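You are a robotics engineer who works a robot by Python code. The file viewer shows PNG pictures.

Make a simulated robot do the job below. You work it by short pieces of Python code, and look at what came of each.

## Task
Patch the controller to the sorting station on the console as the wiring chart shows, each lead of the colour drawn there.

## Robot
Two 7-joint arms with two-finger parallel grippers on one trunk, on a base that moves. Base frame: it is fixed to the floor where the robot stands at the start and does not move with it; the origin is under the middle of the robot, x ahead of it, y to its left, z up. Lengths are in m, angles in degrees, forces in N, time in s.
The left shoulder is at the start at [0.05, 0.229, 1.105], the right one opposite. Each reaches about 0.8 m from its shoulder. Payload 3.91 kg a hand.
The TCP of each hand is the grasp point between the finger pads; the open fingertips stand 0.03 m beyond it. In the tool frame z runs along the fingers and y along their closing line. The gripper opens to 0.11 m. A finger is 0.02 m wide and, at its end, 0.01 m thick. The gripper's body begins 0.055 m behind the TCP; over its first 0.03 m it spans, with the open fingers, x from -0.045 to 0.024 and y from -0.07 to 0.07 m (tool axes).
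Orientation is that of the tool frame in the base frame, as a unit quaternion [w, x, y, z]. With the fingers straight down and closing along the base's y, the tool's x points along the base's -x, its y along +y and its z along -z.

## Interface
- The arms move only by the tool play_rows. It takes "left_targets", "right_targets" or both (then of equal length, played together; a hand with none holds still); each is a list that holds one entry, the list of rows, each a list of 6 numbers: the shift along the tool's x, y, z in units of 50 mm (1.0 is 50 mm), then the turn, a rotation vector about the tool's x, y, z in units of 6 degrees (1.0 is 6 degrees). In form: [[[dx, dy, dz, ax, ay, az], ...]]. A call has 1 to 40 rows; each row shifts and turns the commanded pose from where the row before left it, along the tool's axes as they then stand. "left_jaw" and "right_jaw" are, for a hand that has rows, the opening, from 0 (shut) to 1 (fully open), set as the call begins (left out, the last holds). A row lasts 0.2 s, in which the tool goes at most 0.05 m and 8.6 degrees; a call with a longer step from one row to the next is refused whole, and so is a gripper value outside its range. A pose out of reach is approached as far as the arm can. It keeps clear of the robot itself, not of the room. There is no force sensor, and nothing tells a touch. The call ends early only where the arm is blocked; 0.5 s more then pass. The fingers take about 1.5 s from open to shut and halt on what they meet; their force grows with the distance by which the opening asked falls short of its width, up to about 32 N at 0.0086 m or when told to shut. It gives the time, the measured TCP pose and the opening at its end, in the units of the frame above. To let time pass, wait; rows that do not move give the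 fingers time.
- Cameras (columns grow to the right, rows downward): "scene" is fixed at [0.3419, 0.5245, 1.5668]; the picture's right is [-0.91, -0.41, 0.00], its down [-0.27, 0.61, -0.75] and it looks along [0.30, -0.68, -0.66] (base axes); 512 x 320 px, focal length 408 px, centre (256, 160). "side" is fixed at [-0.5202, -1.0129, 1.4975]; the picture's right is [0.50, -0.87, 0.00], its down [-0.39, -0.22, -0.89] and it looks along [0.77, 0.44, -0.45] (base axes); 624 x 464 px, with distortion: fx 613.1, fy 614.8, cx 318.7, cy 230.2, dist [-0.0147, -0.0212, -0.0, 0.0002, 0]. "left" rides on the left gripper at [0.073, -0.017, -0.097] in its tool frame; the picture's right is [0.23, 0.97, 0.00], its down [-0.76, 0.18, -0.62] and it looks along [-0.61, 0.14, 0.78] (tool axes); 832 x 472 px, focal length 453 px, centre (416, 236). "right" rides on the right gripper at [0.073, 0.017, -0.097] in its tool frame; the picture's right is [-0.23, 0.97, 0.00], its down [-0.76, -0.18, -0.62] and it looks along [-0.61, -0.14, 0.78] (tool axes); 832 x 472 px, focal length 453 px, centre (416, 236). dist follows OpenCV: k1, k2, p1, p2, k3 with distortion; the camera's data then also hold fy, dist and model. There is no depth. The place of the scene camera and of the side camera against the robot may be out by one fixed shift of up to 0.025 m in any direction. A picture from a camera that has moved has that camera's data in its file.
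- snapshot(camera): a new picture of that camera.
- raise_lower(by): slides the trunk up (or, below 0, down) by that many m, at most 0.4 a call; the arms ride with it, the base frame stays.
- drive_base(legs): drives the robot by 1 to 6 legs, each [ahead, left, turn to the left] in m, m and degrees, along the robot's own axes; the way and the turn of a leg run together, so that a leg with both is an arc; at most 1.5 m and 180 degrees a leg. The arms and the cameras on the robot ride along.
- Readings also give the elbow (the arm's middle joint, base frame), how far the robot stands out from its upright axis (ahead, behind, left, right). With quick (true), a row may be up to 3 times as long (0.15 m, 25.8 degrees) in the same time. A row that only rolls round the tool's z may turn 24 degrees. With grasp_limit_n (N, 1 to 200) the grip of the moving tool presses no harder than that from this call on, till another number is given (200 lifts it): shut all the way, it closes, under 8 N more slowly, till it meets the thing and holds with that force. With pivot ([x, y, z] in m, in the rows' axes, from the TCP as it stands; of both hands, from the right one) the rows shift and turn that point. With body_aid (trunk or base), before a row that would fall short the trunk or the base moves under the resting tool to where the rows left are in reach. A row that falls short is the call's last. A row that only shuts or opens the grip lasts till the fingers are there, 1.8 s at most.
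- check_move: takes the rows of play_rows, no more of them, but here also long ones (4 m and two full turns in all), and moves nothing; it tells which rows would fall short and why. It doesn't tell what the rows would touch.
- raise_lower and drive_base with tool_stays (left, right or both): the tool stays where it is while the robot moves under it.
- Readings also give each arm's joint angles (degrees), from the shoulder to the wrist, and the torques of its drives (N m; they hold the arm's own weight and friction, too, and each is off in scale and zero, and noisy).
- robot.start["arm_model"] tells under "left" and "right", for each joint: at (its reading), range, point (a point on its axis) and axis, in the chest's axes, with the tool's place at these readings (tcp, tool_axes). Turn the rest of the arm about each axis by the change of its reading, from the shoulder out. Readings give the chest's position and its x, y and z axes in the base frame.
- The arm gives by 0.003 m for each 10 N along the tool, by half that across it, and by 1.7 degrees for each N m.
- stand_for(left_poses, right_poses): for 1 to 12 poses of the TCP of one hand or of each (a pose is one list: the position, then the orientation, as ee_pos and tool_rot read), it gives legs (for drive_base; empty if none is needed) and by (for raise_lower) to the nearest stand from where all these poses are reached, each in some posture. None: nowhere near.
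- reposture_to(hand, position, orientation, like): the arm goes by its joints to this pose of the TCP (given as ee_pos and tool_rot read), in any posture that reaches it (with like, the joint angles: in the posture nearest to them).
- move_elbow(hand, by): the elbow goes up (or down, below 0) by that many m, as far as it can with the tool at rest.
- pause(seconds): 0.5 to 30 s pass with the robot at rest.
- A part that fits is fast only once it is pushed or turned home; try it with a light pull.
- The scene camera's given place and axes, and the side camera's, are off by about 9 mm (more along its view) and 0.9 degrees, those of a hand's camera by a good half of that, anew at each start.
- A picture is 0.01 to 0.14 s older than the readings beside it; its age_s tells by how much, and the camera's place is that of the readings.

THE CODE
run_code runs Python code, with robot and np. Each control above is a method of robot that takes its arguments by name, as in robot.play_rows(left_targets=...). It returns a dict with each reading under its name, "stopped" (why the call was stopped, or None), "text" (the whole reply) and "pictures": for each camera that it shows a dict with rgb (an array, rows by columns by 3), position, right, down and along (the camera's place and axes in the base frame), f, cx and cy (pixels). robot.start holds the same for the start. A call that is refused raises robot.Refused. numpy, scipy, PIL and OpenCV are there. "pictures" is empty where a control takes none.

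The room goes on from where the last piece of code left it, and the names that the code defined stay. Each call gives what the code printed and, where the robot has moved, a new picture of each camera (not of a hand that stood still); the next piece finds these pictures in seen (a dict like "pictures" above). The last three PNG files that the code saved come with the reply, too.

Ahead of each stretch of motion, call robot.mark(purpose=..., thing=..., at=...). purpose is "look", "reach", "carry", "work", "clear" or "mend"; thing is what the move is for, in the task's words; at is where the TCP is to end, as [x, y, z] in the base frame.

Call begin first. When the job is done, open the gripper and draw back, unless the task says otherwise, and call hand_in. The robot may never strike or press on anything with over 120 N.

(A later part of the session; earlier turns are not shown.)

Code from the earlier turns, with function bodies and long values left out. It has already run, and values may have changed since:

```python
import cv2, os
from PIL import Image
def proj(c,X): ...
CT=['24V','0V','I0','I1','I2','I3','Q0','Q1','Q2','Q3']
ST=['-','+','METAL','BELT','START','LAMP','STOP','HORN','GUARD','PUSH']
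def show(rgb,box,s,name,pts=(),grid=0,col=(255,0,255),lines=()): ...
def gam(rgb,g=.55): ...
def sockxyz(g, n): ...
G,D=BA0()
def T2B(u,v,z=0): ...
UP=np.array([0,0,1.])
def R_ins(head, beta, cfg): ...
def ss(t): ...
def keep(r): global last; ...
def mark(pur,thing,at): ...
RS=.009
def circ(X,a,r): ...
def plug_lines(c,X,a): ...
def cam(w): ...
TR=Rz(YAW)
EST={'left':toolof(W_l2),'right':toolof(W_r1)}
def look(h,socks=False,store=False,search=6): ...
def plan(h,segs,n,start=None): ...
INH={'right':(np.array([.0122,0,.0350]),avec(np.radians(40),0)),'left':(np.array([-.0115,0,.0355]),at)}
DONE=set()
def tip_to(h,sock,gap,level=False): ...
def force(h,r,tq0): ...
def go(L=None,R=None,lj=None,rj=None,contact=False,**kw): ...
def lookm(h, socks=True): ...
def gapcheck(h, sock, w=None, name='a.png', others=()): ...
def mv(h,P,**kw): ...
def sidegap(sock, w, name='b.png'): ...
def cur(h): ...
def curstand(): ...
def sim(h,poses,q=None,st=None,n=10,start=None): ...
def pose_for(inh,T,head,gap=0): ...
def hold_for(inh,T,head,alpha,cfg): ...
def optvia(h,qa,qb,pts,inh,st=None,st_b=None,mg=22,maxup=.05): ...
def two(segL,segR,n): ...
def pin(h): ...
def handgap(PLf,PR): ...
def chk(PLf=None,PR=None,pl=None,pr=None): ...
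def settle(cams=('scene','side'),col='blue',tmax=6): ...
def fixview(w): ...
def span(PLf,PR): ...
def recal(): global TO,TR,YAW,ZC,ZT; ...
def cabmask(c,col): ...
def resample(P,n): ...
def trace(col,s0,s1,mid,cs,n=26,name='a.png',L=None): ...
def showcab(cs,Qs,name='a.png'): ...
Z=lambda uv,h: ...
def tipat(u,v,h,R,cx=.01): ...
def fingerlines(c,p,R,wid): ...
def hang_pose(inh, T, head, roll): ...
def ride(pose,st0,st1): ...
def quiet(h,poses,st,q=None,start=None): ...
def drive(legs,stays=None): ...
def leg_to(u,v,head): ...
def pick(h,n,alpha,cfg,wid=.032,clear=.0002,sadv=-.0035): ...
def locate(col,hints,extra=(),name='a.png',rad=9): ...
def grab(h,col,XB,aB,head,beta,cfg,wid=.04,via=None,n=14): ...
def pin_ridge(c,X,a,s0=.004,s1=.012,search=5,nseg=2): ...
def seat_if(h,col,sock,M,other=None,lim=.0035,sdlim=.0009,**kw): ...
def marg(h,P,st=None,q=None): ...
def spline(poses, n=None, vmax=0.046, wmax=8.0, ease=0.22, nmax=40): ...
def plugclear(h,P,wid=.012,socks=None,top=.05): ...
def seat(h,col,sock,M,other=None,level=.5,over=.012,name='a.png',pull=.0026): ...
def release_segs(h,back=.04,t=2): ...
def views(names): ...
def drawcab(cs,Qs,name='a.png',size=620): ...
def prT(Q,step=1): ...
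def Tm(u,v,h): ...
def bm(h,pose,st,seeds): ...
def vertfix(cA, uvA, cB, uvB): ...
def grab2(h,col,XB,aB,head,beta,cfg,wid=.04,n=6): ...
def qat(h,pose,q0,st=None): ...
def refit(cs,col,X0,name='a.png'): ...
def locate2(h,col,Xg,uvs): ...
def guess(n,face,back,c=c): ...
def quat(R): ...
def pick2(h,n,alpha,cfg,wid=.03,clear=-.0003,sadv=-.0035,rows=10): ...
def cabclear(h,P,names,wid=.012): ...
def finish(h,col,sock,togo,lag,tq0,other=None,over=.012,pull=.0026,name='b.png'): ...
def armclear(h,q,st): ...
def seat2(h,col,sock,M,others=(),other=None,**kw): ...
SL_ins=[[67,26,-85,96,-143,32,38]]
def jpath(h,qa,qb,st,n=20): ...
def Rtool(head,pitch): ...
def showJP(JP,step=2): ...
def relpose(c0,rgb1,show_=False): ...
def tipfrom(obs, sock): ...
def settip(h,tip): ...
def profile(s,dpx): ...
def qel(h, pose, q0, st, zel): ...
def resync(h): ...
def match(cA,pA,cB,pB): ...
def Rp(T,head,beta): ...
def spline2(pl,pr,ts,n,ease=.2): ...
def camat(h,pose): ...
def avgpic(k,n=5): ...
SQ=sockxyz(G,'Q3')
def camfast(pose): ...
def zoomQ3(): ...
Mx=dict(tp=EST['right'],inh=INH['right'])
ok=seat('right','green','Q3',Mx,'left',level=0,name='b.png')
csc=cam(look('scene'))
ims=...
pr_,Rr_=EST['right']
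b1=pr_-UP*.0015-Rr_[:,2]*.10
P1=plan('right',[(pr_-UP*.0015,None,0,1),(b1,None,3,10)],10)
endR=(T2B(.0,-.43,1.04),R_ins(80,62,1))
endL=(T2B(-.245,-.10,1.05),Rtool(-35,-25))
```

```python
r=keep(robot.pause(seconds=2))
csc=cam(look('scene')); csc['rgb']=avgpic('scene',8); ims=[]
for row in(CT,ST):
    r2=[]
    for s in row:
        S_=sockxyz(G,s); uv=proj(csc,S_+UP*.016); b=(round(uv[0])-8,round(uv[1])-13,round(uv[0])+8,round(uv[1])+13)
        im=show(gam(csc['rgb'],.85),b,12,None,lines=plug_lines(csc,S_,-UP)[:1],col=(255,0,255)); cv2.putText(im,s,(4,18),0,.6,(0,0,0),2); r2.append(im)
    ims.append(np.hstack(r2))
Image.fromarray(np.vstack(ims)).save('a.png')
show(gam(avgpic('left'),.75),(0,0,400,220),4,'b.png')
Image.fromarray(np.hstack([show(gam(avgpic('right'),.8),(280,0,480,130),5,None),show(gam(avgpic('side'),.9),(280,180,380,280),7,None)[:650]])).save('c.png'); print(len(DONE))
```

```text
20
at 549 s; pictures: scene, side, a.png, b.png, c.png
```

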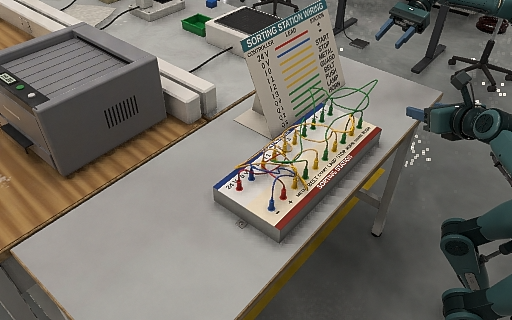

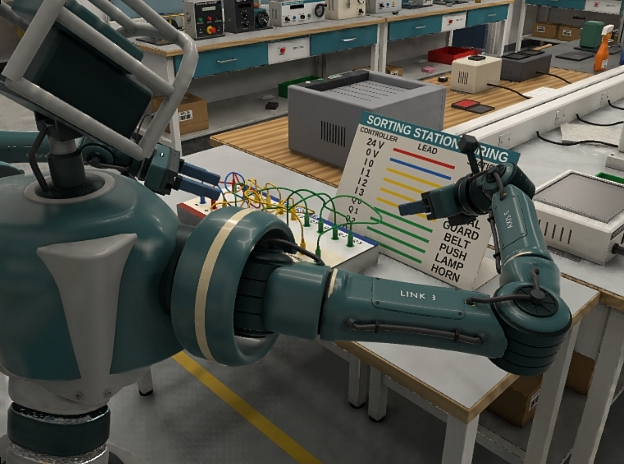

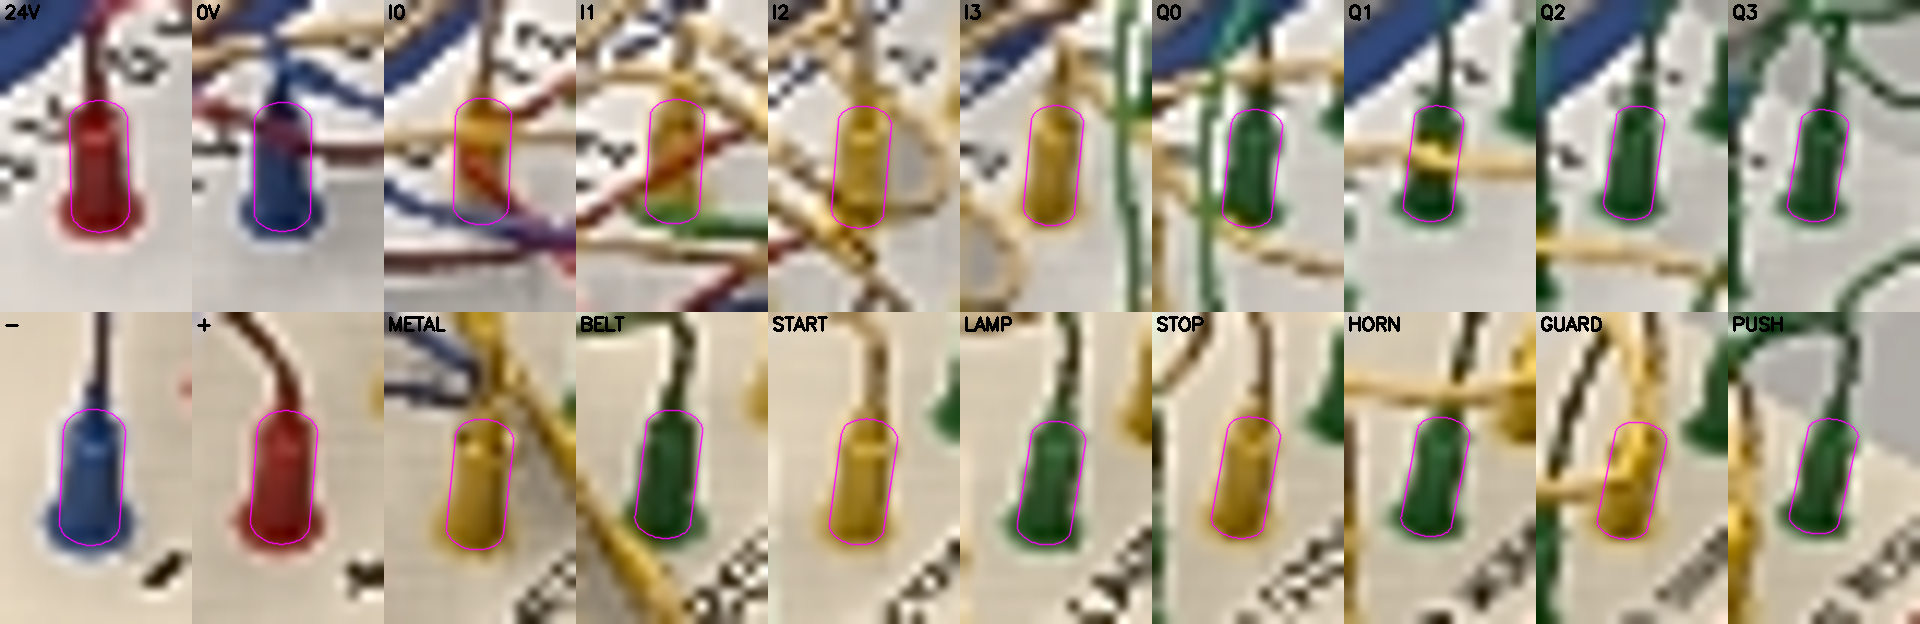

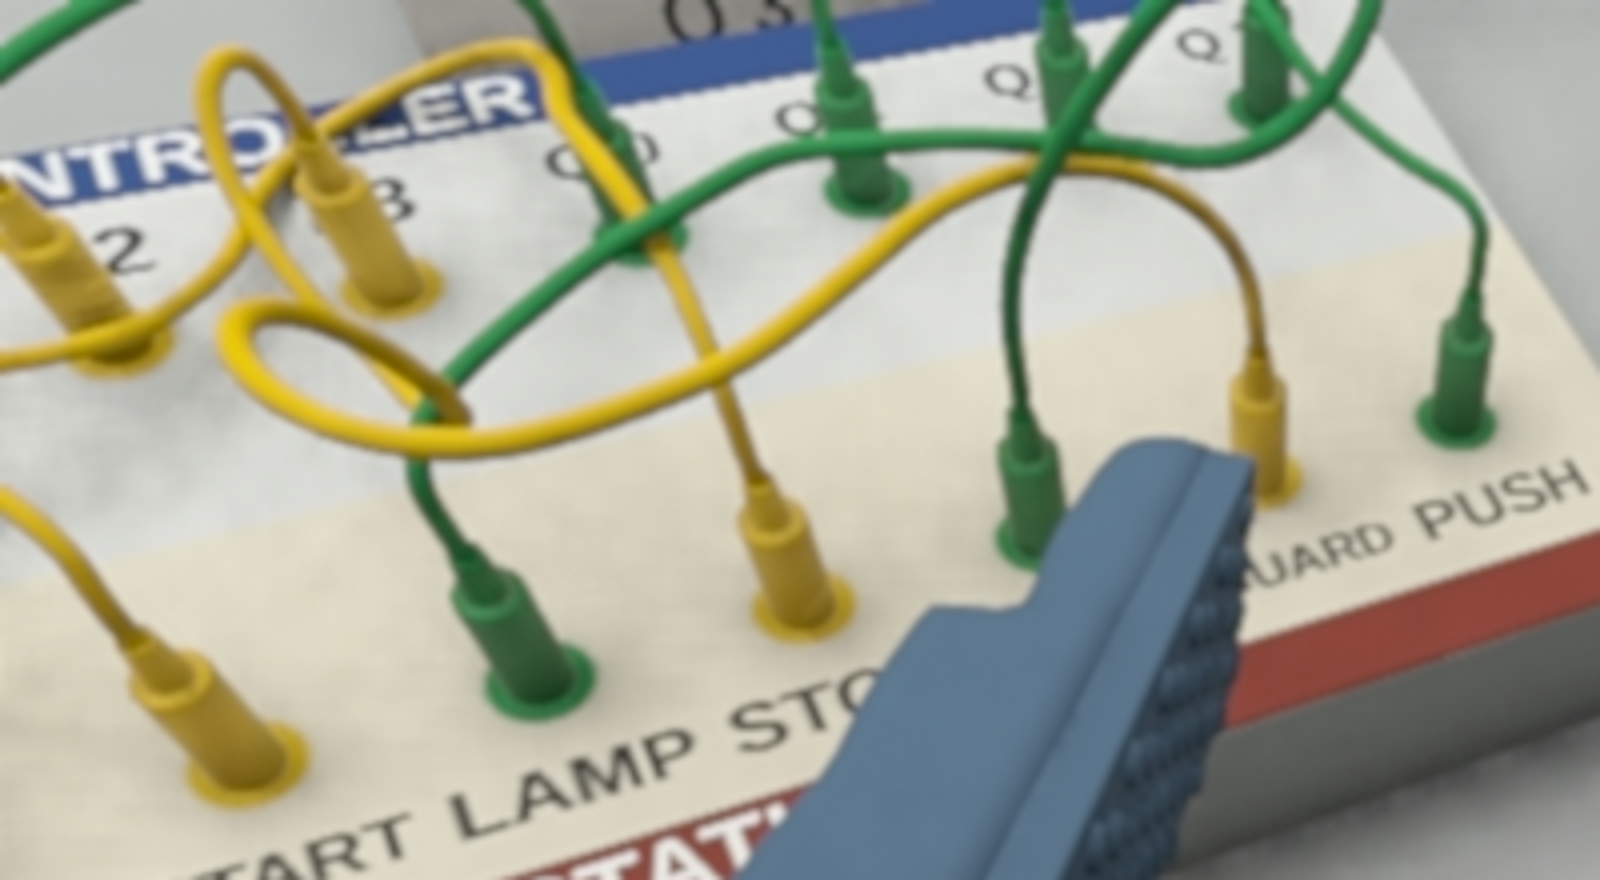

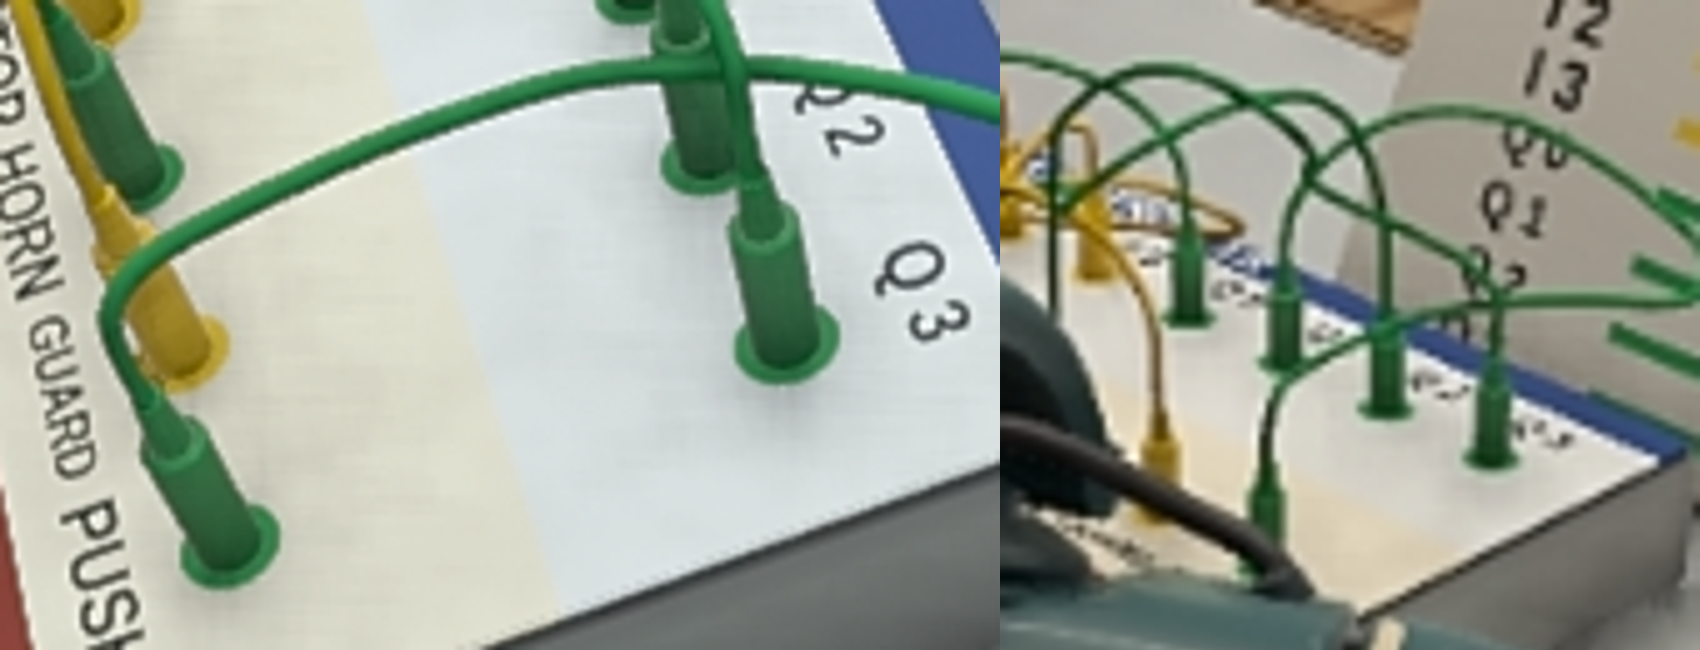

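Request:
hand_in()

```text
Handed in.
```

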